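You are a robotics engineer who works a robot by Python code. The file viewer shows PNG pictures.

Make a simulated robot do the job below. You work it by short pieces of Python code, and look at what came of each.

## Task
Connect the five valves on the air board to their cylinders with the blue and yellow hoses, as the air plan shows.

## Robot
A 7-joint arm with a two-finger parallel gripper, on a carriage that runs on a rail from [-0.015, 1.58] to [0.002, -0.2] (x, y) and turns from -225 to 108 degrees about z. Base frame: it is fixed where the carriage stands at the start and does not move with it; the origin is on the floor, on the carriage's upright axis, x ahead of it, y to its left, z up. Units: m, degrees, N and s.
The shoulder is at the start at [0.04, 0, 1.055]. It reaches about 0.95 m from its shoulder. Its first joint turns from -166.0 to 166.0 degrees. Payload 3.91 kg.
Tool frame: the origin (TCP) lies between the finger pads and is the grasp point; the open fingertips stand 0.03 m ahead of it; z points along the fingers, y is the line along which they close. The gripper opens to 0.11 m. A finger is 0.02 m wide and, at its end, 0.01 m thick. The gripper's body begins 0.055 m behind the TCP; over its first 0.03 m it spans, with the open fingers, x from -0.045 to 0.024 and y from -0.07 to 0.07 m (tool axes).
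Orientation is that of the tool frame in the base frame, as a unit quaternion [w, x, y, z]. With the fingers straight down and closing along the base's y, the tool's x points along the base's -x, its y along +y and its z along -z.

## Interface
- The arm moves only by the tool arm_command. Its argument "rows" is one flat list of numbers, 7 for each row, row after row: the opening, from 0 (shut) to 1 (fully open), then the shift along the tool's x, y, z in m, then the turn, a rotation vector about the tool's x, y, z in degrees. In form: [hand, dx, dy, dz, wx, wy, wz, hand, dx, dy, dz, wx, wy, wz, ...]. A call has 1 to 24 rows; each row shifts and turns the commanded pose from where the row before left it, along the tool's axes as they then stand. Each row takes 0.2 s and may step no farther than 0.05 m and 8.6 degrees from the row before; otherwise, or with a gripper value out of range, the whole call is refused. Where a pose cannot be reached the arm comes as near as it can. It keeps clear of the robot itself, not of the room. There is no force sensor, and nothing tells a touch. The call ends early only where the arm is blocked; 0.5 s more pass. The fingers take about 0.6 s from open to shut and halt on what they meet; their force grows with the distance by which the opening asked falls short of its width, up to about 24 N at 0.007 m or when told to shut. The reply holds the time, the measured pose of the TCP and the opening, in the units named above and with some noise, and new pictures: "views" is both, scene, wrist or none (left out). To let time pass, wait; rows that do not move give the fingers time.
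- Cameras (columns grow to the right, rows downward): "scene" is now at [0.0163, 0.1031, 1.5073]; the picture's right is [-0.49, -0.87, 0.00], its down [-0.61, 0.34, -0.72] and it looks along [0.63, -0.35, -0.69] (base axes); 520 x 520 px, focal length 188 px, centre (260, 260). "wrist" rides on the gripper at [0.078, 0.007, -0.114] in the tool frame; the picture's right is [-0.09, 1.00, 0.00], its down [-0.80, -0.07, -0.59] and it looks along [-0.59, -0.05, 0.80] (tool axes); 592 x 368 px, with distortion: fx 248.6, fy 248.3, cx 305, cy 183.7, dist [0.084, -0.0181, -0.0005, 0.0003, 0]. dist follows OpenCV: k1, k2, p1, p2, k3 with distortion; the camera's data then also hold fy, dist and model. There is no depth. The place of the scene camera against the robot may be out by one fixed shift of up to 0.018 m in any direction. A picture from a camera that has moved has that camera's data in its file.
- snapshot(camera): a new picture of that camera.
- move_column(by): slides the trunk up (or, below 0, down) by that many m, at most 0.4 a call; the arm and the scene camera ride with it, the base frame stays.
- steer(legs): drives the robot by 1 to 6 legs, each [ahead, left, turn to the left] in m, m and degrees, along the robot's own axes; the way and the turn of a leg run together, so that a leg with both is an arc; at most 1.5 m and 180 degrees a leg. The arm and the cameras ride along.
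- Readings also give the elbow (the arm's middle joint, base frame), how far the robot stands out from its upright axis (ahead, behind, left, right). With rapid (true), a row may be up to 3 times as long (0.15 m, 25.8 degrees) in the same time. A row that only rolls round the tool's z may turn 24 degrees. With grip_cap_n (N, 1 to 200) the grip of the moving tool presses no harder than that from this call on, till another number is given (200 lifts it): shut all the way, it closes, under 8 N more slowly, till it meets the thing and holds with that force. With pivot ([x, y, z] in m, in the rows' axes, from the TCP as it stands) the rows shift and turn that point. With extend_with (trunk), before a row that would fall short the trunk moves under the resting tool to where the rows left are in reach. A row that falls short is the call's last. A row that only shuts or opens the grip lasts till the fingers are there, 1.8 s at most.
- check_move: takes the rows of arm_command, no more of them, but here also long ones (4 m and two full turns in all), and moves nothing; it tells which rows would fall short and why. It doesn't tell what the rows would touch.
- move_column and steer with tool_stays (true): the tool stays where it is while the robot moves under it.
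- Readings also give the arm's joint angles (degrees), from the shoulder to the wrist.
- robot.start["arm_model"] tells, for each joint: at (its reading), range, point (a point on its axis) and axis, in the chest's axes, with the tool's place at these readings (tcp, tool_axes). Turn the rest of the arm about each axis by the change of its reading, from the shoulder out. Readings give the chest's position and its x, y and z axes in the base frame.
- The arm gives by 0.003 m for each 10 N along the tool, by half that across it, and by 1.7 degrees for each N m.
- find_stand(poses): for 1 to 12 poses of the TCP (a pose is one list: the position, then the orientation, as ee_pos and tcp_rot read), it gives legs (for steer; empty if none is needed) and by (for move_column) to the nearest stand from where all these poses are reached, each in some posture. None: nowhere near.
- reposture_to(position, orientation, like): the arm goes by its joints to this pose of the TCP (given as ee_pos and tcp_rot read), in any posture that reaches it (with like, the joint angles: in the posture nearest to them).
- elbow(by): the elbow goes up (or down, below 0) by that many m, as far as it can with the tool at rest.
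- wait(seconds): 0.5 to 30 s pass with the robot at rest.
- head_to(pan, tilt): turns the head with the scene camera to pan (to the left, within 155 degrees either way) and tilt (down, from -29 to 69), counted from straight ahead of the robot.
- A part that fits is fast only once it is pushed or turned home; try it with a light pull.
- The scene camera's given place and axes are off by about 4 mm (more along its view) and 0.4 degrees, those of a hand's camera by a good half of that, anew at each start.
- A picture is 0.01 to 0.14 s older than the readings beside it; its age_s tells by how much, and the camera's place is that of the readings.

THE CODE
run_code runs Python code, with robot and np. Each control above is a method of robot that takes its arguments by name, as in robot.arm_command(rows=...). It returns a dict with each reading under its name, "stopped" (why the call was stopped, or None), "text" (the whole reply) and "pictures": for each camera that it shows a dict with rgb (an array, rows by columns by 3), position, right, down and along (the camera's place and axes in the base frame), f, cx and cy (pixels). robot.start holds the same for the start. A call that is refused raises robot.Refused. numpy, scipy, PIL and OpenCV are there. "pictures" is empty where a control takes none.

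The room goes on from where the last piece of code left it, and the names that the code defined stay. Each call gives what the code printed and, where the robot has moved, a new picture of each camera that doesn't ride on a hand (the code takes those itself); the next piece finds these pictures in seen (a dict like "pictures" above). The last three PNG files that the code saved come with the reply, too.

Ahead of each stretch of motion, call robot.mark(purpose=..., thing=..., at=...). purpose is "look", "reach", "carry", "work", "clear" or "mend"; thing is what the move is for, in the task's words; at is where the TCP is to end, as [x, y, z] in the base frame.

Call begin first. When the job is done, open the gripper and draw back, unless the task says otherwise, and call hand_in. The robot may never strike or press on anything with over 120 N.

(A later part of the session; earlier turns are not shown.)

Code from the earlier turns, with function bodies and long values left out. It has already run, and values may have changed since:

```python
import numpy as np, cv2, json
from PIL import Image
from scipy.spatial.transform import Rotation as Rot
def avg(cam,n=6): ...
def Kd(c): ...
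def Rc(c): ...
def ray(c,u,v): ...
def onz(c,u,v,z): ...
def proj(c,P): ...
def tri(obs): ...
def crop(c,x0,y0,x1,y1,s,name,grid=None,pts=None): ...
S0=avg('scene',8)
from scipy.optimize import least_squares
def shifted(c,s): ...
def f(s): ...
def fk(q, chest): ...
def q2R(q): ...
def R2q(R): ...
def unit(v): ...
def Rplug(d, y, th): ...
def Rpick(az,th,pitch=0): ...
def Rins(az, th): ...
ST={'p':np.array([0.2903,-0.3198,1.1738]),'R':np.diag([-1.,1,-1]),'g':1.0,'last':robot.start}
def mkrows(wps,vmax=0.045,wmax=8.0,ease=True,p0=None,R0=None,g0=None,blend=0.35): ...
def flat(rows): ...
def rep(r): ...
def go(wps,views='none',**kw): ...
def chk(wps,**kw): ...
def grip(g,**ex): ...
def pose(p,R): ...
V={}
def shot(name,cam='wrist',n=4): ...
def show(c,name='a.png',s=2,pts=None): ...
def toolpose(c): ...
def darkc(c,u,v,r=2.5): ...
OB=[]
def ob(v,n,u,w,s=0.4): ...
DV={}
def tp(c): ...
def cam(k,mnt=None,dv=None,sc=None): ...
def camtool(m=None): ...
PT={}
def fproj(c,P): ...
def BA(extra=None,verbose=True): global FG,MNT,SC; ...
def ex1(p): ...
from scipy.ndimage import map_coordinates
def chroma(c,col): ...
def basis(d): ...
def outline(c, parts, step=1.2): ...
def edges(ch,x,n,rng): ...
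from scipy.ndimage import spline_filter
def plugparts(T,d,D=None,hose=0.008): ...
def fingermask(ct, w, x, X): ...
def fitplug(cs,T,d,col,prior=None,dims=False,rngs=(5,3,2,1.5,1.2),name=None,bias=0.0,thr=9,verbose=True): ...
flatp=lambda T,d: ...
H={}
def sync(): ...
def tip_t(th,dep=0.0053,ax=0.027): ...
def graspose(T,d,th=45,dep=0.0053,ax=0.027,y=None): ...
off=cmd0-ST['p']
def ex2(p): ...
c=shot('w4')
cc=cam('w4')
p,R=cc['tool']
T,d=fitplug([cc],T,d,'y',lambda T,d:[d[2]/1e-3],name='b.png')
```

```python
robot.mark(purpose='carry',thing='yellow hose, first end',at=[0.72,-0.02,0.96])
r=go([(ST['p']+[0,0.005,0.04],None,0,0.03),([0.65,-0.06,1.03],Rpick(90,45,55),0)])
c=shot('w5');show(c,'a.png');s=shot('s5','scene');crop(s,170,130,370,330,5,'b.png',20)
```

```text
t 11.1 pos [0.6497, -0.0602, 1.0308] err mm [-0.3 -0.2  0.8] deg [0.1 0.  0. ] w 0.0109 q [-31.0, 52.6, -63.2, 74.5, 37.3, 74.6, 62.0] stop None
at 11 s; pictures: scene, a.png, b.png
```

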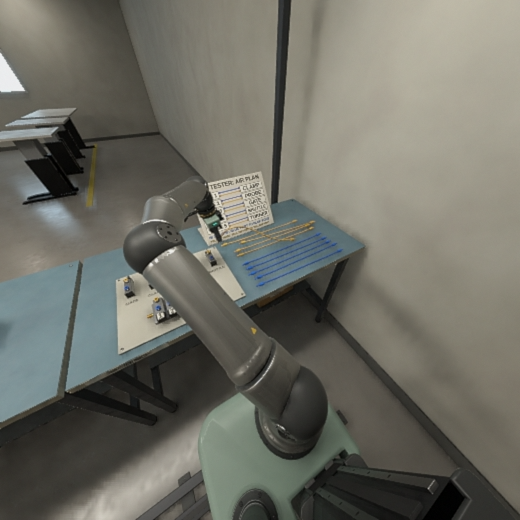

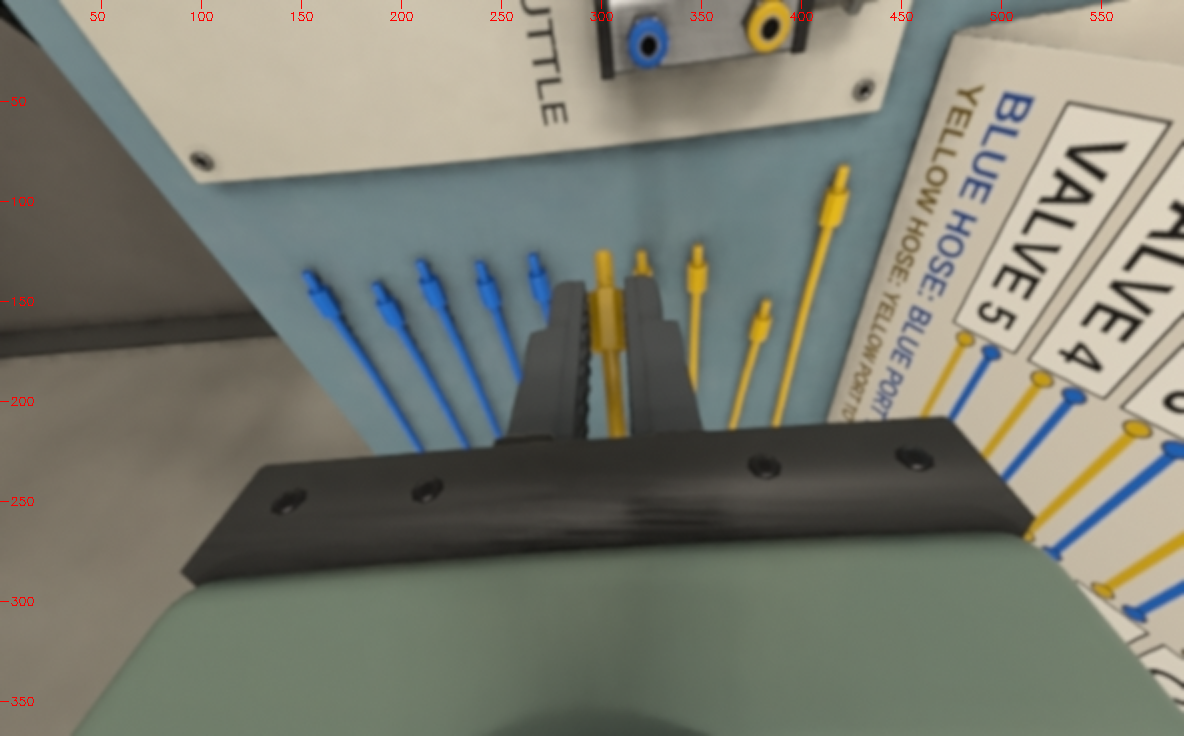

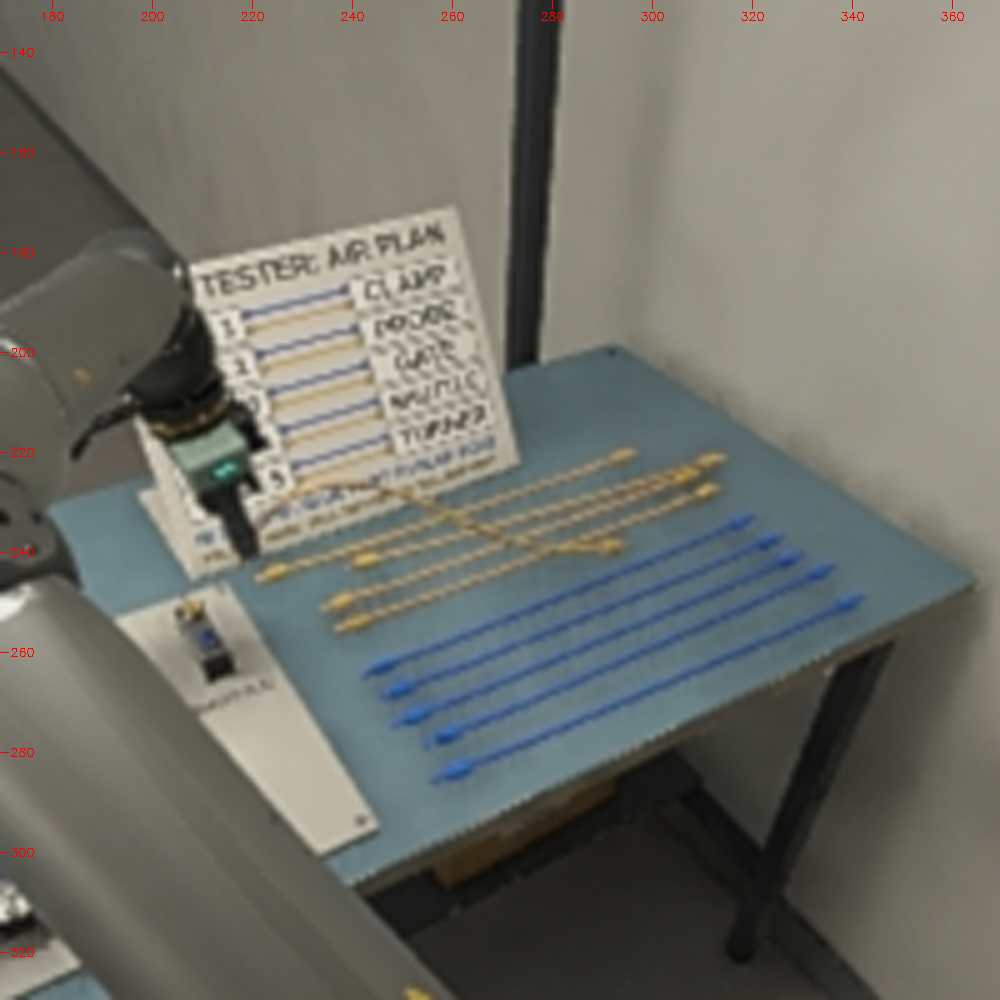

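```python
c=V['w5']
for n,u,v in[('scrA',100,80),('scrB',431,44.5),('Sb',324,22.5),('Sy',384.3,13.5)]:
    q=darkc(c,u,v,2.5 if n[0]=='s' else 6);print(n,q,fproj(cam('w5'),PT[n]));ob('w5',n,*q,0.3)
for k in('B1','B2','B3','B4','Y3','Y5'):
    cc=cam('w5');T,d=fitplug([cc],*H[k],k[0].lower(),flatp,rngs=(3,2,1.5,1.2),verbose=False);ob('w5',k+'s',*fproj(cc,T-d*0.018)[0],0.3)
BA(ex2)
s=cam('s5')
def onx(c,u,v,x):
    o,r=ray(c,u,v);return o+r*(x-o[0])/r[0]
HP=np.array([onx(s,170+a/5-.5,130+b/5-.5,x) for a,b,x in[(262,520,.65),(300,490,.649),(345,483,.648),(400,492,.646),(450,515,.644),(500,538,.642),(550,549,.64),(605,548,.638),(625,546,.637)]]);print(HP)
print(onz(s,170+625/5-.5,130+546/5-.5,.855))
for k,(a,b) in dict(B1=(865,600),B2=(835,569),B3=(802,555),B4=(783,539),B5=(755,519),Y2=(720,489),Y3=(700,470),Y4=(727,457),Y5=(637,452)).items(): print(k,onz(s,170+a/5-.5,130+b/5-.5,.855))
print('card',[tri([(cam('w5'),*a),(cam('w1'),*b)]) for a,b in[((477,17.5),(497,140))]],onz(s,273.5,222.3,.85), tri([(cam('w5'),533.5,50.5),(cam('w1'),566,135)]))
```

```text
scrA (100.17, 80.4) [[100.8571  78.2018]]
scrB (431.63, 44.53) [[433.4594  42.1958]]
Sb (323.94, 22.57) [[325.2251  17.2987]]
Sy (384.73, 13.88) [[387.003    8.4906]]
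cost 19.0 n 91 mnt [ 2.4846  0.7543 -1.1586] [-0.4446 -0.0124  0.0937] sd [0.5363 0.2947 0.7413] 
scene [-7.789  -6.8868 -9.3001] [-0.2231  0.2286  0.1859] fg [-0.2414  1.0984 -0.4547]
B1s [ 0.4535 -0.1558  0.8565] [0.7 0.6 0.8]
B2s [ 0.4921 -0.1682  0.8565] [0.6 0.5 0.8]
B3s [ 0.5265 -0.1539  0.8565] [0.5 0.5 0.8]
B4s [ 0.5629 -0.1584  0.8565] [0.5 0.5 0.8]
B4t [ 0.5629 -0.1392  0.8565] [0.7 0.7 0.9]
B5t [ 0.5978 -0.1367  0.8564] [0.7 0.7 0.9]
Pb [0.6712 0.0682 0.9031] [0.7 0.9 0.8]
Py [0.7173 0.0688 0.9031] [0.7 0.9 0.8]
Sb [ 0.6721 -0.02    0.9031] [0.5 0.5 0.8]
Sy [ 0.718  -0.0195  0.9031] [0.6 0.6 0.8]
Y1s [ 0.6304 -0.1513  0.8565] [0.4 0.5 0.8]
Y3s [ 0.7036 -0.1604  0.8565] [0.5 0.5 0.8]
Y5s [ 0.7812 -0.1193  0.8564] [0.7 0.5 0.8]
Y5t [ 0.7817 -0.0998  0.8565] [0.8 0.7 0.8]
cA [ 0.4309 -0.0762  0.8583] [1.  0.9 1.2]
cB [ 0.7906 -0.0713  0.8583] [1.1 0.9 1.2]
scrA [ 0.4429 -0.0644  0.8614] [0.7 0.6 0.7]
scrB [ 0.7785 -0.0605  0.8614] [0.7 0.6 0.7]
v4b [0.5063 0.1151 0.9104] [0.8 1.1 1. ]
v4y [0.5463 0.1156 0.9104] [0.7 1.1 1. ]
v5b [0.5067 0.0749 0.9104] [0.7 1.  1. ]
v5y [0.5468 0.0754 0.9104] [0.7 1.  1. ]
{'w0': array([0.2, 0.3, 0.2]), 'w1': array([-0.5,  0. ,  0. ]), 'w2': array([ 0.7, -0.3, -0.3]), 'w3c': array([-0.9, -0.3,  0.5]), 'w5': array([ 0.4,  0.4, -0.5])}
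outliers []
[[ 0.65   -0.0829  1.0267]
 [ 0.649  -0.1192  1.0453]
 [ 0.648  -0.1597  1.0394]
 [ 0.646  -0.2107  1.0141]
 [ 0.644  -0.261   0.9724]
 [ 0.642  -0.3171  0.9257]
 [ 0.64   -0.3788  0.8896]
 [ 0.638  -0.4518  0.8644]
 [ 0.637  -0.4792  0.8574]]
[ 0.6393 -0.4814  0.855 ]
B1 [ 0.4427 -0.6436  0.855 ]
B2 [ 0.4951 -0.6545  0.855 ]
B3 [ 0.5307 -0.641   0.855 ]
B4 [ 0.5625 -0.6434  0.855 ]
B5 [ 0.6065 -0.6422  0.855 ]
Y2 [ 0.6727 -0.6476  0.855 ]
Y3 [ 0.7162 -0.6535  0.855 ]
Y4 [ 0.7223 -0.702   0.855 ]
Y5 [ 0.7868 -0.6112  0.855 ]
card [(array([ 0.8146, -0.0444,  0.8574]), [0.0003, 0.0003])] [ 0.8425 -0.4728  0.85  ] (array([ 0.8437, -0.0605,  0.9033]), [0.0003, 0.0003])
at 11 s; pictures: none, as the robot has not moved
```

```python
from scipy.optimize import minimize
ZP=0.8562
NS=24;LH=0.505-0.064;ds=LH/NS
def planar(a0,z0,Lg,mp,zf=0.853,init=None):
    # a0: start angle; returns points (r,z) from the back of the held sleeve to the free tip
    L=np.r_[np.full(NS,ds),0.032];m=np.r_[np.full(NS,ds),0.032+mp]
    def pts(a): return np.c_[np.r_[0,np.cumsum(L*np.cos(a))],z0+np.r_[0,np.cumsum(L*np.sin(a))]]
    def E(a):
        k=np.diff(np.r_[a0,a]);w=np.r_[2,np.ones(NS-1),2];P=pts(a);pen=np.clip(zf-P[:,1],0,None)
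        return (0.5*Lg**3*(w*k*k).sum()/ds+(m*(P[1:,1]+P[:-1,1])/2).sum()+200*(pen**2).sum())*1e3
    a=np.linspace(a0,-0.8,NS+1) if init is None else init
    so=minimize(E,a,method='BFGS');return pts(so.x),so.x
p,R=cam('w5')['tool'];Tt=p+R@np.array([0.0125,0,0.0433]);dd=R@unit([1,0,1]);B=Tt-dd*0.032;print(Tt,B)
import matplotlib;matplotlib.use('Agg');import matplotlib.pyplot as plt
```

```text
[ 0.6497 -0.0559  0.9852] [ 0.6497 -0.0743  1.0114]
Traceback (most recent call last):
  File "code20", line 15, in <module>
    import matplotlib;matplotlib.use('Agg');import matplotlib.pyplot as plt
    ^^^^^^^^^^^^^^^^^
ModuleNotFoundError: No module named 'matplotlib'
at 11 s; pictures: none, as the robot has not moved
```

```python
def draw(c,x0,y0,x1,y1,s,name,curves):
    a=cv2.resize(c['rgb'][y0:y1,x0:x1],None,fx=s,fy=s,interpolation=cv2.INTER_CUBIC).copy()
    cols=[(255,0,0),(0,255,0),(255,0,255),(0,255,255),(255,255,255)]
    for i,P in enumerate(curves):
        for q in fproj(c,P): cv2.circle(a,(int((q[0]-x0+.5)*s),int((q[1]-y0+.5)*s)),2,cols[i%5],-1)
    Image.fromarray(a).save(name)
cur=[]
for Lg,mp in[(0.10,0.03),(0.13,.03),(0.16,.03),(0.2,.03)]:
    P,a=planar(np.radians(55),B[2],Lg,mp);cur.append(np.c_[0.65-P[:,0]*0.03,B[1]-P[:,0],P[:,1]])
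    P2,a2=planar(np.pi/2,0.903+0.019,Lg,mp)
    print(Lg,P[-1],np.degrees(a[-1]).round(),'| in port: tip',P2[-1],'angle',np.degrees(a2[-1]).round(),'top',P2[P2[:,1].argmax()])
draw(s,200,200,310,270,10,'a.png',cur);crop(s,200,200,310,270,10,'b.png')
```

```text
0.1 [0.4031 0.8529] 0.0 | in port: tip [0.4221 0.8529] angle -0.0 top [0.0513 0.9637]
0.13 [0.4115 0.8526] -7.0 | in port: tip [0.414  0.8526] angle -4.0 top [0.0613 0.9788]
0.16 [0.4068 0.8527] -30.0 | in port: tip [0.3951 0.8527] angle -28.0 top [0.0873 0.9989]
0.2 [0.3912 0.8529] -43.0 | in port: tip [0.3788 0.8665] angle -39.0 top [0.1151 1.0149]
at 11 s; pictures: a.png, b.png
```

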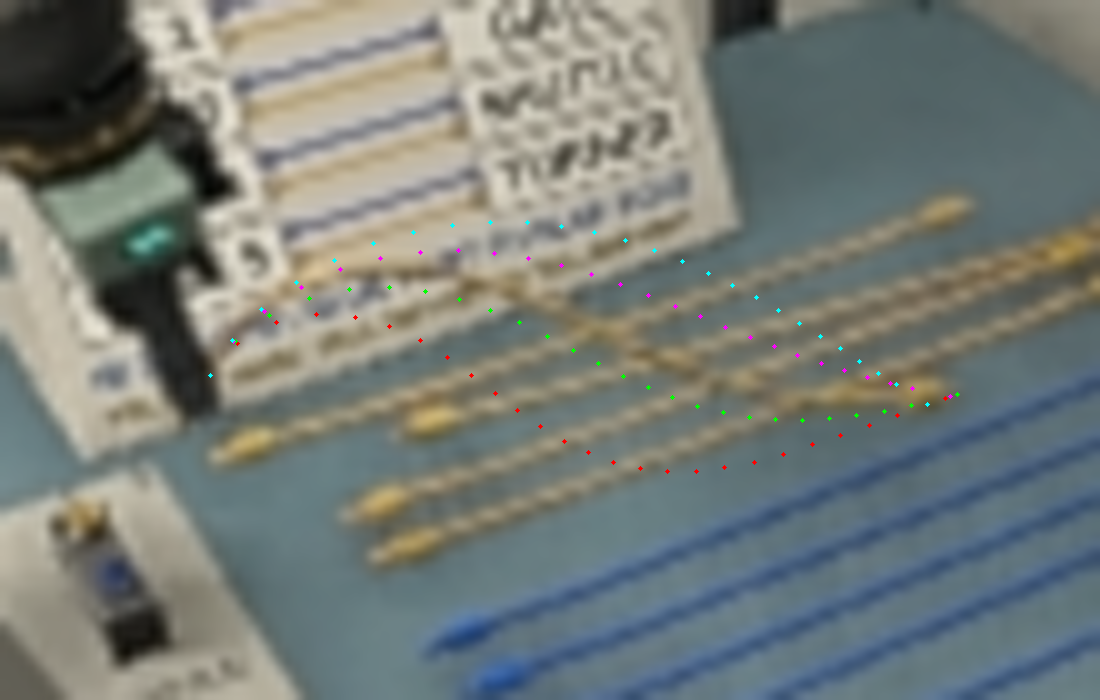

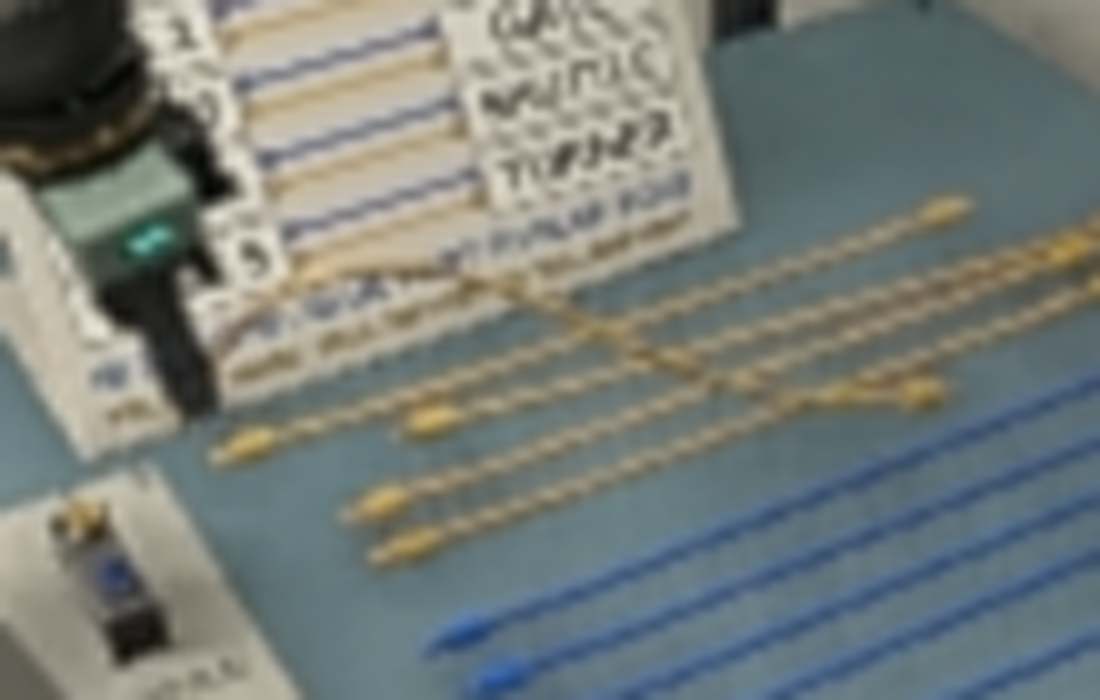

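```python
def arch(P0,P1,Tw,Lg=0.142,gj=0.8,N=20,lean=0.05):
    # clamped vertical ends, twist Tw in degrees; Kirchhoff rod under gravity
    ds=LH/N;P0=np.array(P0,float);P1=np.array(P1,float);e=unit((P1-P0)*[1,1,0]);n=np.cross([0,0,1.],e)
    R0=np.array([e,n,[0,0,1.]]).T
    s=(np.arange(N)+.5)/N
    x=Rot.from_matrix([Rot.from_rotvec(e*lean).as_matrix()@R0@Rot.from_rotvec([0,np.pi*t,0]).as_matrix() for t in s])
    w=np.r_[2,np.ones(N-1),2]
    for tw in np.linspace(0,Tw,int(abs(Tw)/60)+2):
        R1=R0@Rot.from_rotvec([0,np.pi,0]).as_matrix()@Rot.from_rotvec([0,0,np.radians(tw)]).as_matrix()
        def f(z):
            Rs=Rot.from_rotvec(z.reshape(N,3))*x;A=Rot.concatenate([Rot.from_matrix(R0[None]),Rs,Rot.from_matrix(R1[None])]);k=(A[:-1].inv()*A[1:]).as_rotvec()
            P=P0+np.r_[np.zeros((1,3)),np.cumsum(Rs.apply([0,0,ds]),0)]
            return np.r_[(k*np.sqrt(w[:,None]*np.array([1,1,gj])*Lg**3/ds)).ravel(),(P[-1]-P1)*30,np.sqrt(2*(ds*((P[1:,2]+P[:-1,2])/2-P0[2]+5)).sum())],P,Rs
        so=least_squares(lambda z:f(z)[0],np.zeros(3*N),max_nfev=60);_,P,x=f(so.x)
    return P
import time;t0=time.time()
for sp,Tw in[(0.17,0),(0.17,-84),(0.215,-165),(0.25,90),(0.215,-270)]:
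    P=arch([0,0,.922],[sp,0,.929],Tw);print(sp,Tw,'top',P[P[:,2].argmax()],'lateral',P[:,1].min().round(3),P[:,1].max().round(3),'along',P[:,0].min().round(3),P[:,0].max().round(3),round(time.time()-t0))
crop(s if isinstance(s,dict) else V['s5'],170,170,240,250,14,'a.png');crop(S0,270,420,520,520,4,'b.png')
```

```text
0.17 0 top [0.081 0.    1.1  ] lateral -0.0 0.0 along -0.002 0.172 1
0.17 -84 top [ 0.081  -0.0016  1.1001] lateral -0.005 0.003 along -0.002 0.171 3
0.215 -165 top [ 0.1046 -0.0024  1.0893] lateral -0.006 0.003 along 0.0 0.215 6
0.25 90 top [0.1225 0.0009 1.0777] lateral -0.001 0.002 along 0.0 0.25 7
0.215 -270 top [ 0.1051 -0.0047  1.0897] lateral -0.011 0.006 along 0.0 0.215 13
at 11 s; pictures: a.png, b.png
```

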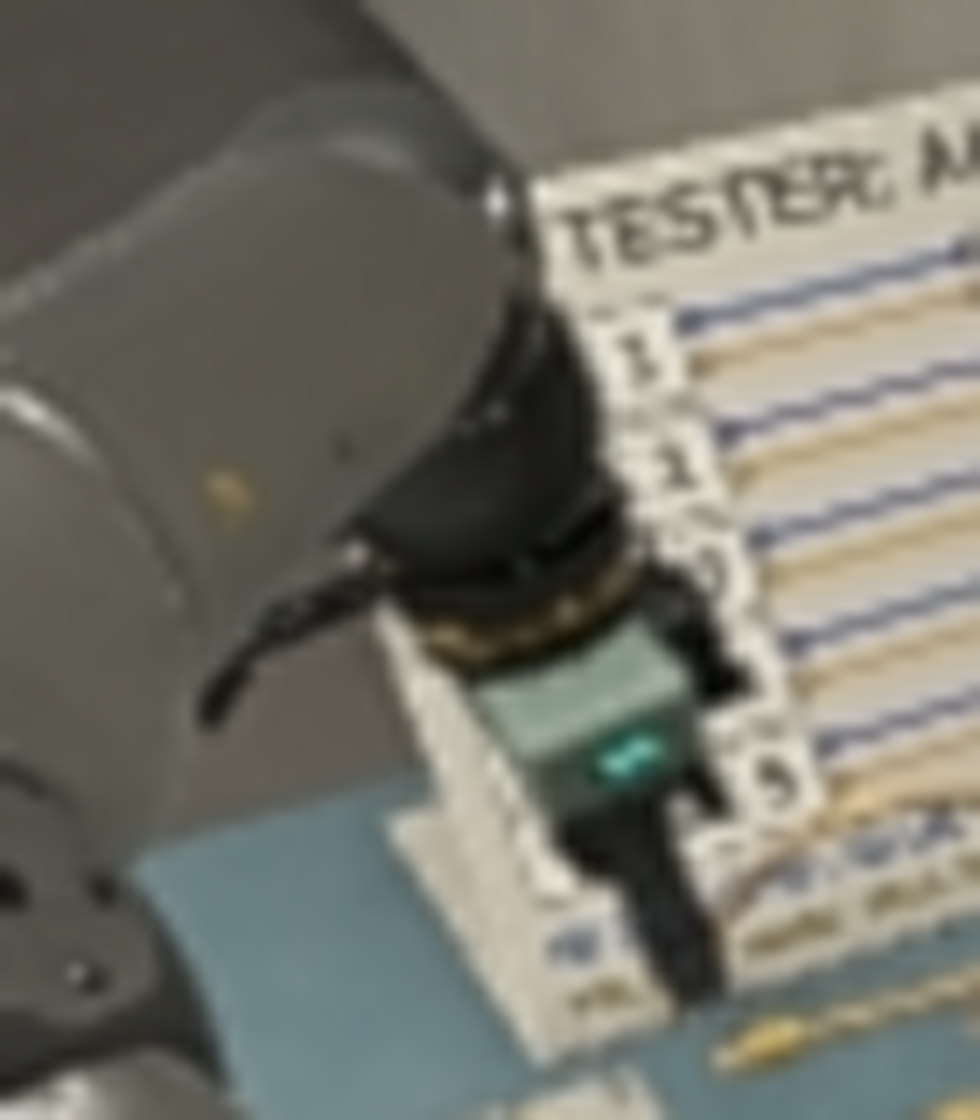

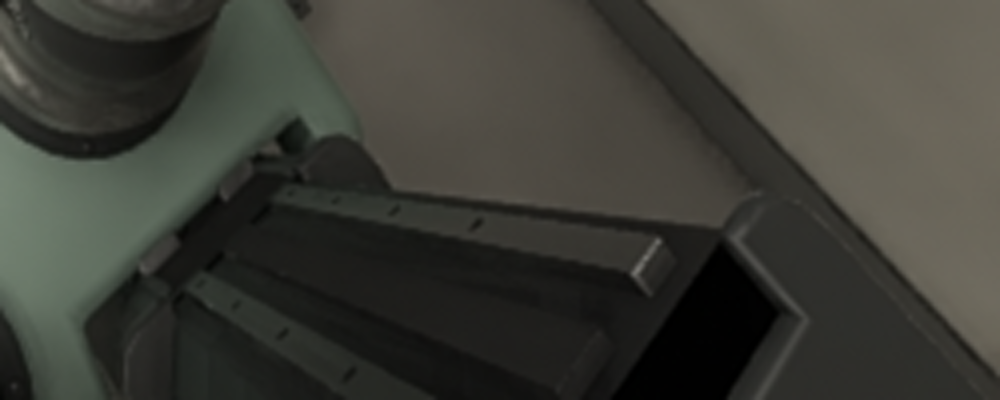

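```python
def RI(az,pitch=90,th=45): return Rpick(az+180,th,pitch)
TT=np.array([0.0125,0,0.0433])
def tcp_for(tip,R,tt=None): return np.array(tip)-R@(TT if tt is None else tt)
ZC=0.9031;ZV=0.9104
CY={n:PT['Sy']+i*(PT['Py']-PT['Sy']) for i,n in enumerate('SPTCG')};print(CY)
robot.mark(purpose='carry',thing='yellow hose to the CLAMP yellow port',at=list(map(float,tcp_for(CY['C']-[0,0,.014],RI(-45)))))
w=[(tcp_for([0.64,0.12,0.985],RI(-70,62)),RI(-70,62),0),(tcp_for([0.675,0.245,0.985],RI(-50,66)),RI(-50,66),0)]
chk(w+[(tcp_for(CY['C'],RI(-45)),RI(-45),0)])
r=go(w)
c=shot('w6');show(c,'a.png',2,fproj(cam('w6'),np.array(list(CY.values()))));s=shot('s6','scene');crop(s,100,160,320,360,5,'b.png',20,fproj(cam('s6'),cam('w6')['position']))
```

```text
{'S': array([ 0.718 , -0.0195,  0.9031]), 'P': array([0.7173, 0.0688, 0.9031]), 'T': array([0.7166, 0.1571, 0.9031]), 'C': array([0.7159, 0.2454, 0.9031]), 'G': array([0.7152, 0.3336, 0.9031])}
12 every row is in reach
t 13.2 pos [0.6749, 0.2502, 1.0321] err mm [2.4 2.3 2.2] deg [-0.08  0.03 -0.22] w 0.0109 q [-52.5, 59.2, -59.7, 58.3, 30.1, 72.8, 58.8] stop None
at 14 s; pictures: scene, a.png, b.png
```

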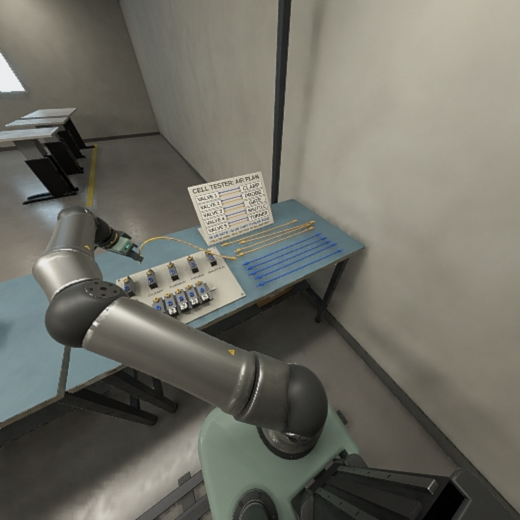

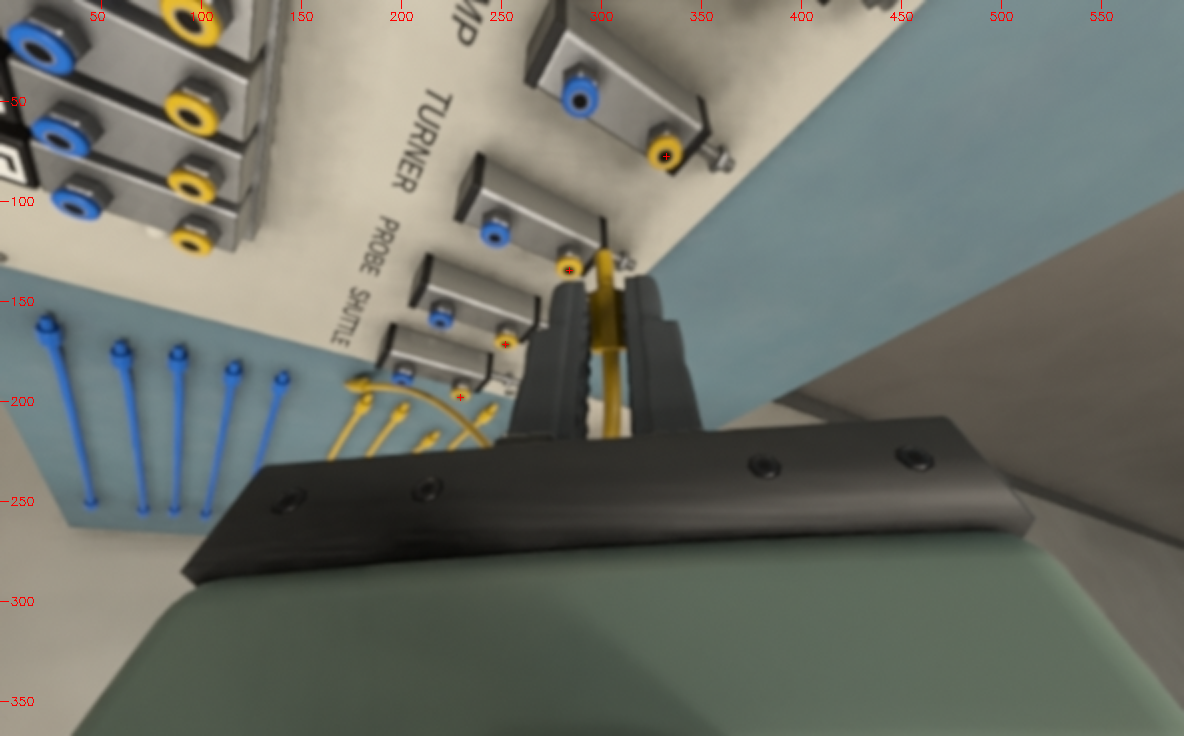

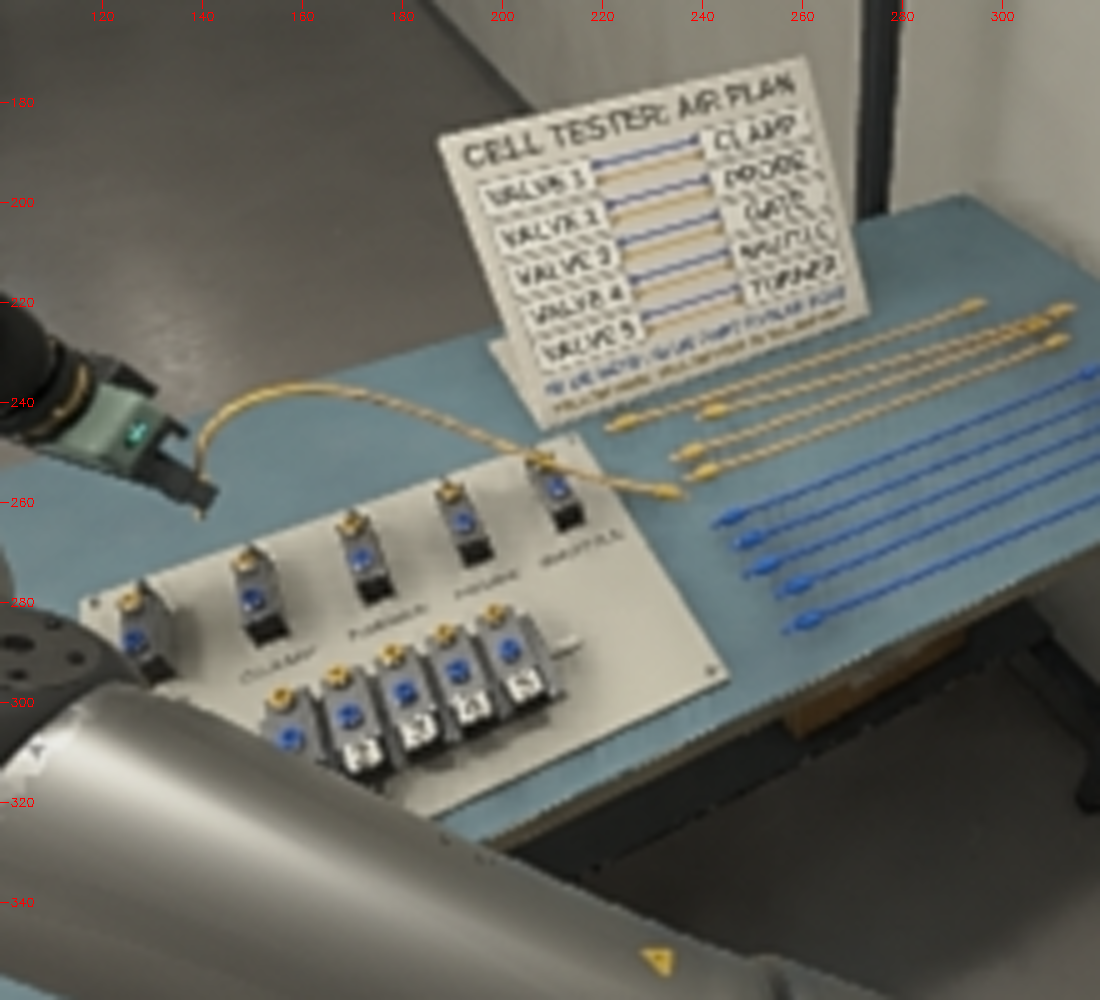

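```python
def fithole(c,P,col,rngs=(4,2.5,1.5,1.2),r0=0.003,outer=True,dbg=None,mask=None):
    ch=spline_filter(chroma(c,col));P=np.array(P,float);t=np.linspace(0,2*np.pi,48,endpoint=False);U=np.c_[np.cos(t),np.sin(t),0*t]
    def outr(P,rng):
        parts=[(P,P-[0,0,PD['h']],PD['R'])];S=outline(c,parts,1.0);x=np.array([s[4] for s in S]);n=np.array([s[3] for s in S]);X=np.array([[0,0,-PD['h']*s[1]]+PD['R']*s[2] for s in S])
        off,st=edges(ch,x,n,rng);ok=(st>8)&(x[:,0]>3)&(x[:,1]>3)&(x[:,0]<588)
        if mask is not None: ok&=~mask(x)
        return X[ok],n[ok],(x+n*off[:,None])[ok]
    for rng in rngs:
        X,n,e=outr(P,rng)
        so=least_squares(lambda z:((fproj(c,P+X+[z[0],z[1],0])-e)*n).sum(1)+z[2]*100,np.zeros(3),x_scale=1e-3,loss='soft_l1',f_scale=0.3);P=P+[so.x[0],so.x[1],0]
    uo=fproj(c,P)[0];bo=so.x[2]*100
    # hole: centroid of the chroma dip
    Q=P.copy()
    for it in range(4):
        g=np.linspace(-1,1,41);gx,gy=np.meshgrid(g,g);m=gx**2+gy**2<=1;XX=Q+0.0052*np.c_[gx[m],gy[m],0*gx[m]];x=fproj(c,XX)
        v=map_coordinates(ch,[x[:,1],x[:,0]],order=3,prefilter=False,mode='nearest');lo=v.min();hi=np.percentile(v,75);w=np.clip(lo+0.6*(hi-lo)-v,0,None);Q=(XX*w[:,None]).sum(0)/w.sum()
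    uh=fproj(c,Q)[0]
    if dbg is not None:
        s=8;x0,y0=int(uo[0])-22,int(uo[1])-18
        im=cv2.warpAffine(c['rgb'],np.array([[s,0,(-x0+.5)*s-.5],[0,s,(-y0+.5)*s-.5]]),(44*s,36*s),flags=cv2.INTER_CUBIC)
        for q in list(fproj(c,P+X))+list(fproj(c,Q+r0*U[::3])): cv2.circle(im,tuple(int(round(k)) for k in((q-[x0,y0]+.5)*s-.5)),1,(255,0,0),-1)
        dbg.append(im)
    return uh,uo,bo,Q
PD=dict(R=0.0078,h=0.004)
def grid():
    for i,n in enumerate('SPTCG'):
        for k in'yb':
            if n+k not in PT: PT[n+k]=PT['S'+k]+i*(PT['P'+k]-PT['S'+k])
    for i in(3,2,1):
        for k in'yb':
            if 'v%d'%i+k not in PT: PT['v%d'%i+k]=PT['v5'+k]+(5-i)*(PT['v4'+k]-PT['v5'+k])
grid()
def tile(ims,name,n=4):
    ims=ims+[ims[0]*0]*(-len(ims)%n);Image.fromarray(np.vstack([np.hstack(ims[i:i+n]) for i in range(0,len(ims),n)])).save(name)
c=cam('w6');dbg=[];res={}
for n in['Cy','Cb','Ty','Tb','Pb','Py','v5y','v4y','v3y','v5b','v4b','v3b']:
    uh,uo,bo,Q=fithole(c,PT[n],n[-1],dbg=dbg);res[n]=uh;print(n,uh,uo-uh,round(bo,2),(Q-PT[n])*1e3)
tile(dbg,'a.png')
```

```text
Cy [332.0044  77.8397] [0.3204 0.0395] -0.45 [-0.3937 -0.6448 -0.    ]
Cb [289.5829  50.3245] [ 0.1109 -0.2274] -0.48 [ 0.0171 -0.4623  0.    ]
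Ty [283.8323 135.1993] [0.3307 0.1043] -0.29 [-0.0482 -0.8703 -0.    ]
Tb [246.8607 118.8603] [ 0.1474 -0.0323] -0.4 [ 0.028 -0.587 -0.   ]
Pb [219.2335 166.3716] [ 0.4304 -5.0552] -0.37 [  3.3557 -11.5124   0.    ]
Py [252.2723 176.5838] [ 0.1971 -4.5778] -0.28 [  4.9956 -11.2481   0.    ]
v5y [ 94.445  122.9693] [ 0.137  -0.2246] -0.63 [ 0.048  -2.6173  0.    ]
v4y [94.661  94.6476] [0.0806 0.113 ] -0.63 [ 0.2246 -2.1458  0.    ]
v3y [94.3123 58.3553] [0.2701 0.3357] -0.6 [ 0.2149 -1.8843 -0.    ]
v5b [ 36.1053 105.2707] [ 0.2899 -1.2142] -0.75 [-0.3643 -4.0456  0.    ]
v4b [28.6168 70.2401] [0.2256 0.0572] -0.67 [-0.0953 -2.217  -0.    ]
v3b [18.8211 25.8751] [-0.141  -0.0814] -0.57 [ 0.0701 -2.1083  0.    ]
at 14 s; pictures: a.png
```

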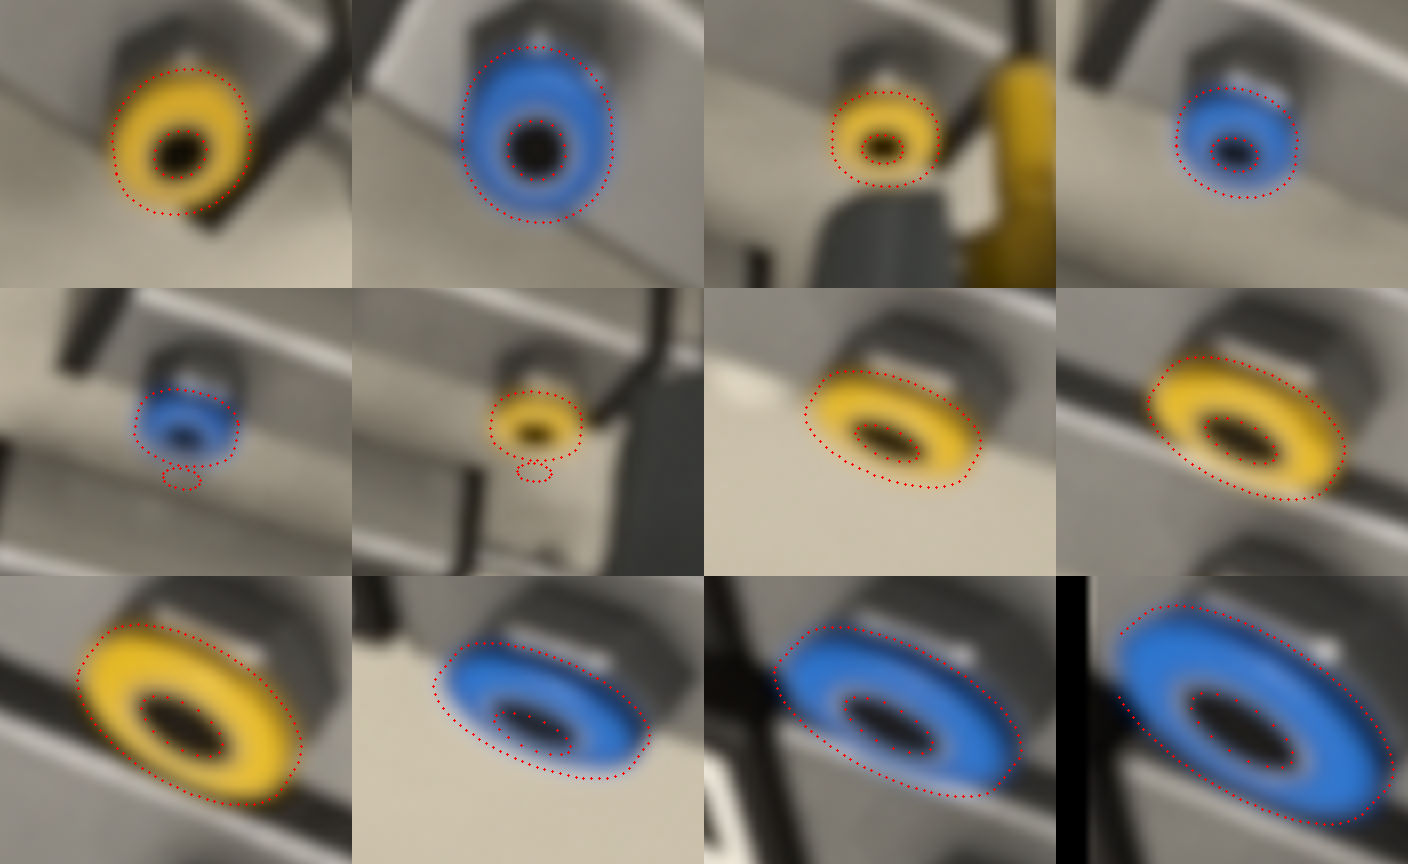

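```python
PD.update(R=0.0075)
def addports(v,names,dbgname=None,mask=None):
    c=cam(v);dbg=[]
    for n in names:
        uh,uo,bo,Q=fithole(c,PT[n],n[-1],dbg=dbg,mask=mask);g=np.linalg.norm(uh-uo)<0.6;u=(uh+uo)/2 if g else uo
        OB[:]=[o for o in OB if not(o[0]==v and o[1]==n)];ob(v,n,u[0],u[1],0.2 if g else 0.3)
        print(n,np.round(u-fproj(c,PT[n])[0],2),g,round(bo,2),end=' | ')
    print()
    if dbgname: tile(dbg,dbgname)
addports('w6',['Cy','Cb','Ty','Tb','Pb','Py','v5y','v4y','v3y','v5b','v4b','v3b'])
addports('w1',['v5y','v4y','v5b','v4b','Pb','Py','Sb','Sy']);addports('w5',['Sb','Sy'])
def ex3(p):
    o=ex2(p)
    for grp in(['S','P','T','C','G'],['v5','v4','v3','v2','v1']):
        for i,g in enumerate(grp):
            for k in'yb':
                if g+k in p and (i>1 or(i==1 and k=='b')):
                    o+=list((p[g+k]-p[grp[0]+k]-i*(p[grp[1]+'y']-p[grp[0]+'y']))/np.array([2e-4,2e-4,1e-4]))
    return o
BA(ex3)
for n in['Gy','Gb','v2y','v2b','v1y','v1b']: PT.pop(n,None)
grid()
```

```text
Cy [-0.62  0.35] True -0.17 | Cb [-0.22  0.38] True -0.16 | Ty [-0.26  0.48] True -0.08 | Tb [-0.13  0.35] True -0.17 | Pb [-0.04  0.17] False -0.19 | Py [0.04 0.27] False -0.11 | v5y [0.08 1.55] True -0.39 | v4y [0.32 1.87] True -0.37 | v3y [0.46 2.25] True -0.28 | v5b [0.24 1.61] False -0.49 | v4b [0.33 2.08] True -0.41 | v3b [0.6  2.71] True -0.27 | 
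v5y [ 0.04 -0.29] True -0.05 | v4y [ 0.08 -0.31] True -0.16 | v5b [-0.01 -0.27] True -0.12 | v4b [-0.05 -0.32] True -0.29 | Pb [-0.03 -0.19] True -0.16 | Py [ 0.02 -0.16] True -0.24 | Sb [-0.11 -0.12] True -0.12 | Sy [ 0.17 -0.1 ] True -0.18 | 
Sb [ 0.1  -0.09] True -0.02 | Sy [-0.08 -0.09] True -0.17 | 
cost 20.8 n 121 mnt [ 2.5849  0.7786 -1.1499] [-0.4536 -0.0421  0.1241] sd [0.4906 0.2584 0.6786] 
scene [-5.9083 -7.6168 -9.9529] [-0.2578  0.222   0.1911] fg [-0.2369  1.1124 -0.4363]
B1s [ 0.4536 -0.1557  0.8567] [0.6 0.5 0.7]
B2s [ 0.4922 -0.1682  0.8568] [0.5 0.5 0.7]
B3s [ 0.5266 -0.154   0.8568] [0.5 0.5 0.7]
B4s [ 0.563  -0.1584  0.8568] [0.4 0.5 0.7]
B4t [ 0.563  -0.1393  0.8568] [0.7 0.7 0.8]
B5t [ 0.5979 -0.1368  0.8567] [0.7 0.7 0.8]
Cb [0.6694 0.2446 0.9033] [0.6 0.6 0.6]
Cy [0.7154 0.245  0.9033] [0.6 0.6 0.6]
Pb [0.6712 0.0682 0.9033] [0.4 0.5 0.6]
Py [0.7172 0.0686 0.9033] [0.4 0.4 0.6]
Sb [ 0.6721 -0.0201  0.9033] [0.4 0.4 0.6]
Sy [ 0.7181 -0.0196  0.9033] [0.4 0.4 0.6]
Tb [0.6703 0.1564 0.9033] [0.5 0.5 0.6]
Ty [0.7164 0.1568 0.9033] [0.5 0.5 0.6]
Y1s [ 0.6304 -0.1514  0.8568] [0.4 0.4 0.7]
Y3s [ 0.7035 -0.1605  0.8568] [0.4 0.5 0.7]
Y5s [ 0.7811 -0.1195  0.8567] [0.6 0.5 0.7]
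Y5t [ 0.7815 -0.1     0.8568] [0.7 0.6 0.7]
cA [ 0.4311 -0.0763  0.8587] [0.9 0.8 1.1]
cB [ 0.7904 -0.0716  0.8587] [0.9 0.8 1.1]
scrA [ 0.443  -0.0644  0.8616] [0.6 0.5 0.6]
scrB [ 0.7784 -0.0608  0.8616] [0.6 0.5 0.6]
v3b [0.5064 0.1546 0.9113] [0.5 0.6 0.6]
v3y [0.5464 0.155  0.9113] [0.5 0.5 0.6]
v4b [0.5067 0.1145 0.9113] [0.5 0.5 0.6]
v4y [0.5467 0.1149 0.9113] [0.5 0.5 0.6]
v5b [0.5071 0.0744 0.9113] [0.5 0.5 0.6]
v5y [0.5471 0.0748 0.9113] [0.5 0.5 0.6]
{'w0': array([0.3, 0.3, 0.3]), 'w1': array([-0.5,  0. , -0. ]), 'w2': array([ 0.7, -0.3, -0.2]), 'w3c': array([-0.9, -0.3,  0.6]), 'w5': array([ 0.4,  0.2, -0.4]), 'w6': array([-0.1,  0.1, -0.2])}
outliers []
at 14 s; pictures: none, as the robot has not moved
```

```python
ZP=0.8566;ZC=0.9033;ZV=0.9113
def inhand_cam(c):
    o=camtool();o['rgb']=c['rgb'];o['q']=c['q'];o['tool']=(np.zeros(3),np.eye(3));return o
DT=unit([1,0,1]);NT=unit([1,0,-1])
def inhand(v,col,T0,d0=DT,fixn=None,name=None,sp=0.03,verbose=True):
    c=inhand_cam(V[v]);c['w']=0.0135
    def pr(T,d):
        o=[(d@NT-d0@NT)/sp]
        if fixn is not None: o.append((T@NT-fixn)/1e-5)
        return o
    T,d=fitplug([c],T0,d0,col,pr,rngs=(3,2,1.5,1.2),name=name,verbose=False)
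    if verbose: print(v,'tip axial %.2f depth %.2f side %.2f mm; tilt %.1f yaw %.1f'%(T@DT*1e3,T@NT*1e3,T[1]*1e3,np.degrees(np.arcsin(d@NT)),np.degrees(np.arcsin(d[1]))))
    return T,d
cc=cam('w4');p,R=cc['tool'];T,d=fitplug([cc],*H['Y1'],'y',flatp);TT=R.T@(T-p);print(TT,TT@DT,TT@NT)
for v in('w4','w5','w6'): inhand(v,'y',TT)
R=RI(-45)
r=go([(tcp_for(PT['Cy']+[0,0,0.03],R),R,0),(tcp_for(PT['Cy']+[0,0,0.010],R),R,0,0.02)])
c=shot('w7');inhand('w7','y',TT,name='b.png')
addports('w7',['Cy','Cb'],'c.png');show(c,'a.png',2,fproj(cam('w7'),np.array([PT[k] for k in('Cy','Cb','Ty','Tb')])))
```

```text
T [ 0.6305 -0.1332  0.8566] d [-0.009   1.     -0.0001] az 90.5 pitch 0.0 n [54] rms 0.27 
[ 0.0127 -0.0001  0.0426] 0.03910239585585166 -0.021145874166333522
w4 tip axial 41.00 depth -26.37 side -0.30 mm; tilt 0.7 yaw 0.2
w5 tip axial 41.37 depth -27.59 side -0.35 mm; tilt 2.7 yaw 0.2
w6 tip axial 39.88 depth -24.25 side 0.30 mm; tilt 3.7 yaw 0.8
t 15.2 pos [0.6997, 0.2564, 0.9522] err mm [-0.8 -3.6 -0.2] deg [-0.12 -0.03 -0.22] w 0.0109 q [-61.7, 72.6, -67.1, 64.9, 22.2, 52.6, 67.0] stop None
w7 tip axial 38.47 depth -21.22 side 0.26 mm; tilt 0.1 yaw 0.1
Cy [-0.93  0.43] False -0.44 | Cb [-1.23  0.68] False -0.11 |
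at 16 s; pictures: scene, b.png, c.png, a.png
```

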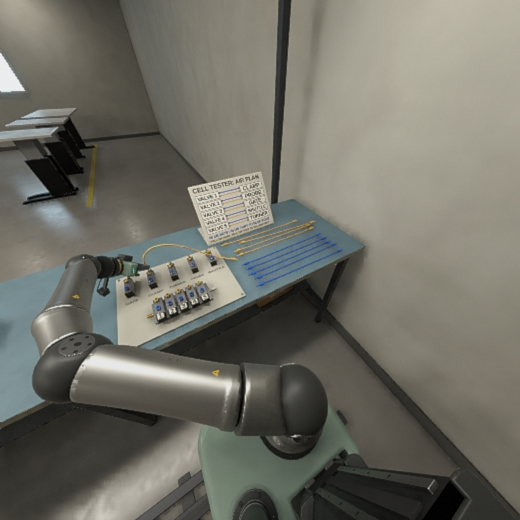

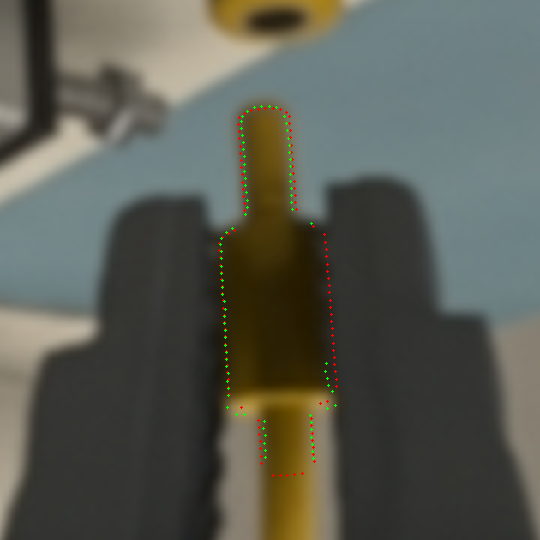

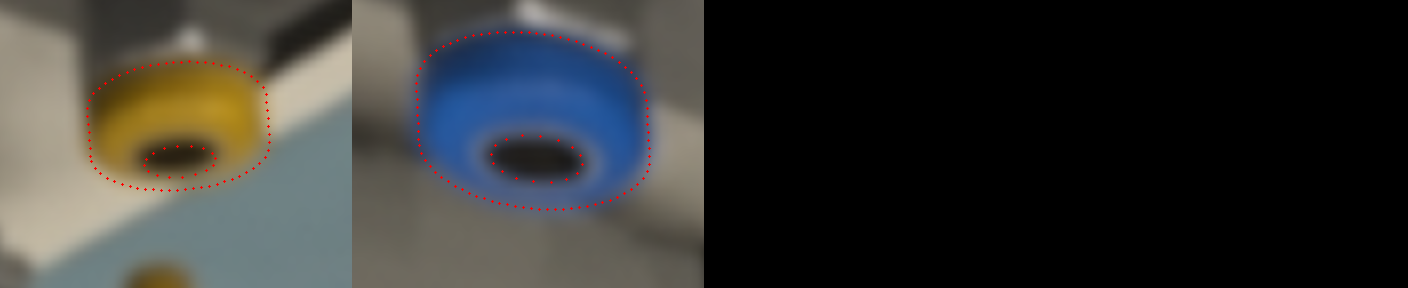

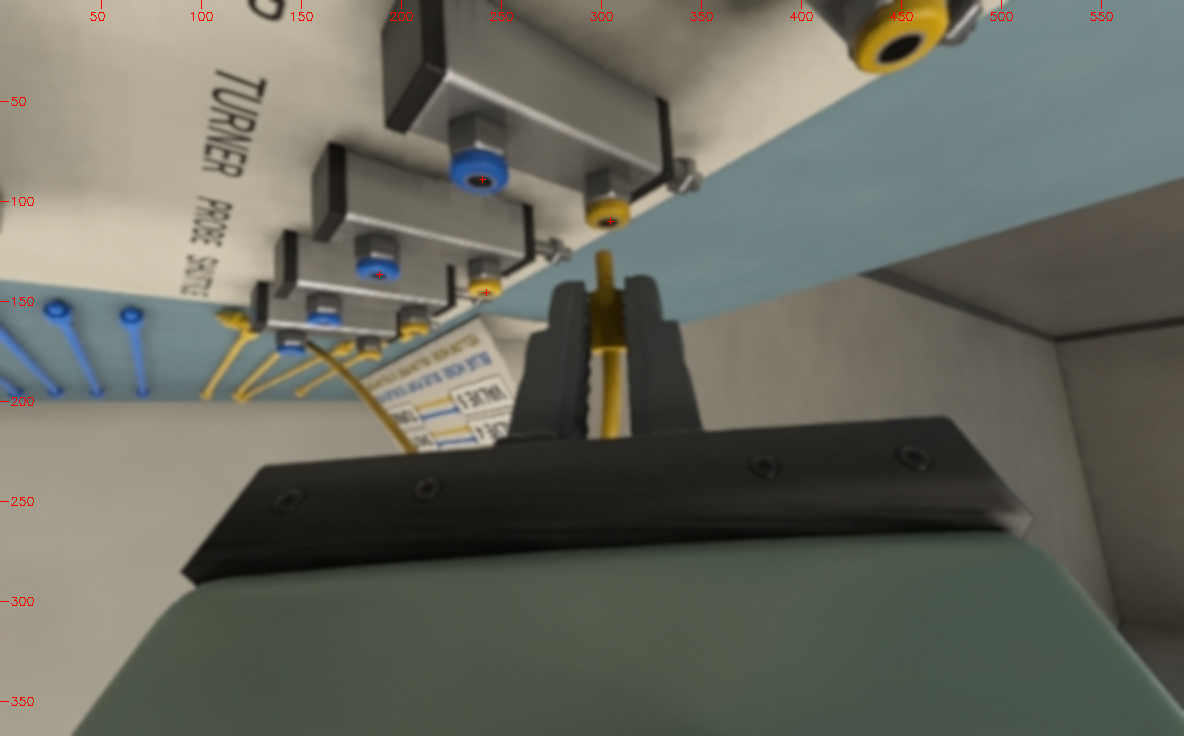

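```python
def viewfix(v,sp=0.0007,sr=0.09):
    oo=[o for o in OB if o[0]==v];X=np.array([PT[o[1]] for o in oo]);U=np.array([o[2:4] for o in oo]);S=np.array([[o[4]] for o in oo])
    so=least_squares(lambda z:np.r_[((fproj(cam(v,dv=z),X)-U)/S).ravel(),z[:3]/sp,z[3:]/np.radians(sr)],np.zeros(6),x_scale=1e-3,loss='soft_l1',f_scale=2)
    DV[v]=so.x;print('view fix mm',np.round(so.x[:3]*1e3,2),'deg',np.round(np.degrees(so.x[3:]),2),'res px',np.round((fproj(cam(v),X)-U).ravel(),2))
addports('w7',['Cy','Cb','Ty','Tb','Gy'],'c.png')
viewfix('w7')
Th,dh=inhand('w7','y',TT,fixn=-0.0213,sp=0.005)
p,R=cam('w7')['tool'];print('tip-port',(p+R@Th-PT['Cy'])*1e3,'dir',R@dh,'port in tool',(R.T@(PT['Cy']-p)-Th)@np.array([DT,NT,[0,1,0]]).T*1e3)
s=shot('s7','scene');crop(s,70,230,190,320,10,'b.png',10,fproj(cam('s7'),np.array([cam('w7')['position'],p+R@Th])))
print(toolpose(V['w7'])[0],toolpose(V['w7'])[2],p,ST['last']['elbow'])
```

```text
Cy [-0.93  0.43] False -0.44 | Cb [-1.23  0.68] False -0.11 | Ty [-0.5   0.39] False -0.35 | Tb [-0.36  0.51] False -0.09 | Gy [-3.42  0.46] False -0.42 | 
view fix mm [0.14 0.91 0.15] deg [ 0.12 -0.02 -0.09] res px [-0.22 -0.11  0.06 -0.12 -0.01 -0.06 -0.08 -0.05  0.17  0.21]
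w7 tip axial 38.55 depth -21.30 side 0.21 mm; tilt -0.0 yaw -0.2
tip-port [-0.5679 -2.9564 10.8002] dir [ 0.0003 -0.0029 -1.    ] port in tool [10.7995  1.7154  2.4769]
[0.6997 0.2564 0.9522] [0.6993 0.2559 0.9527] [0.6997 0.2571 0.9526] [0.2459, 0.3081, 1.1584]
at 16 s; pictures: c.png, b.png
```

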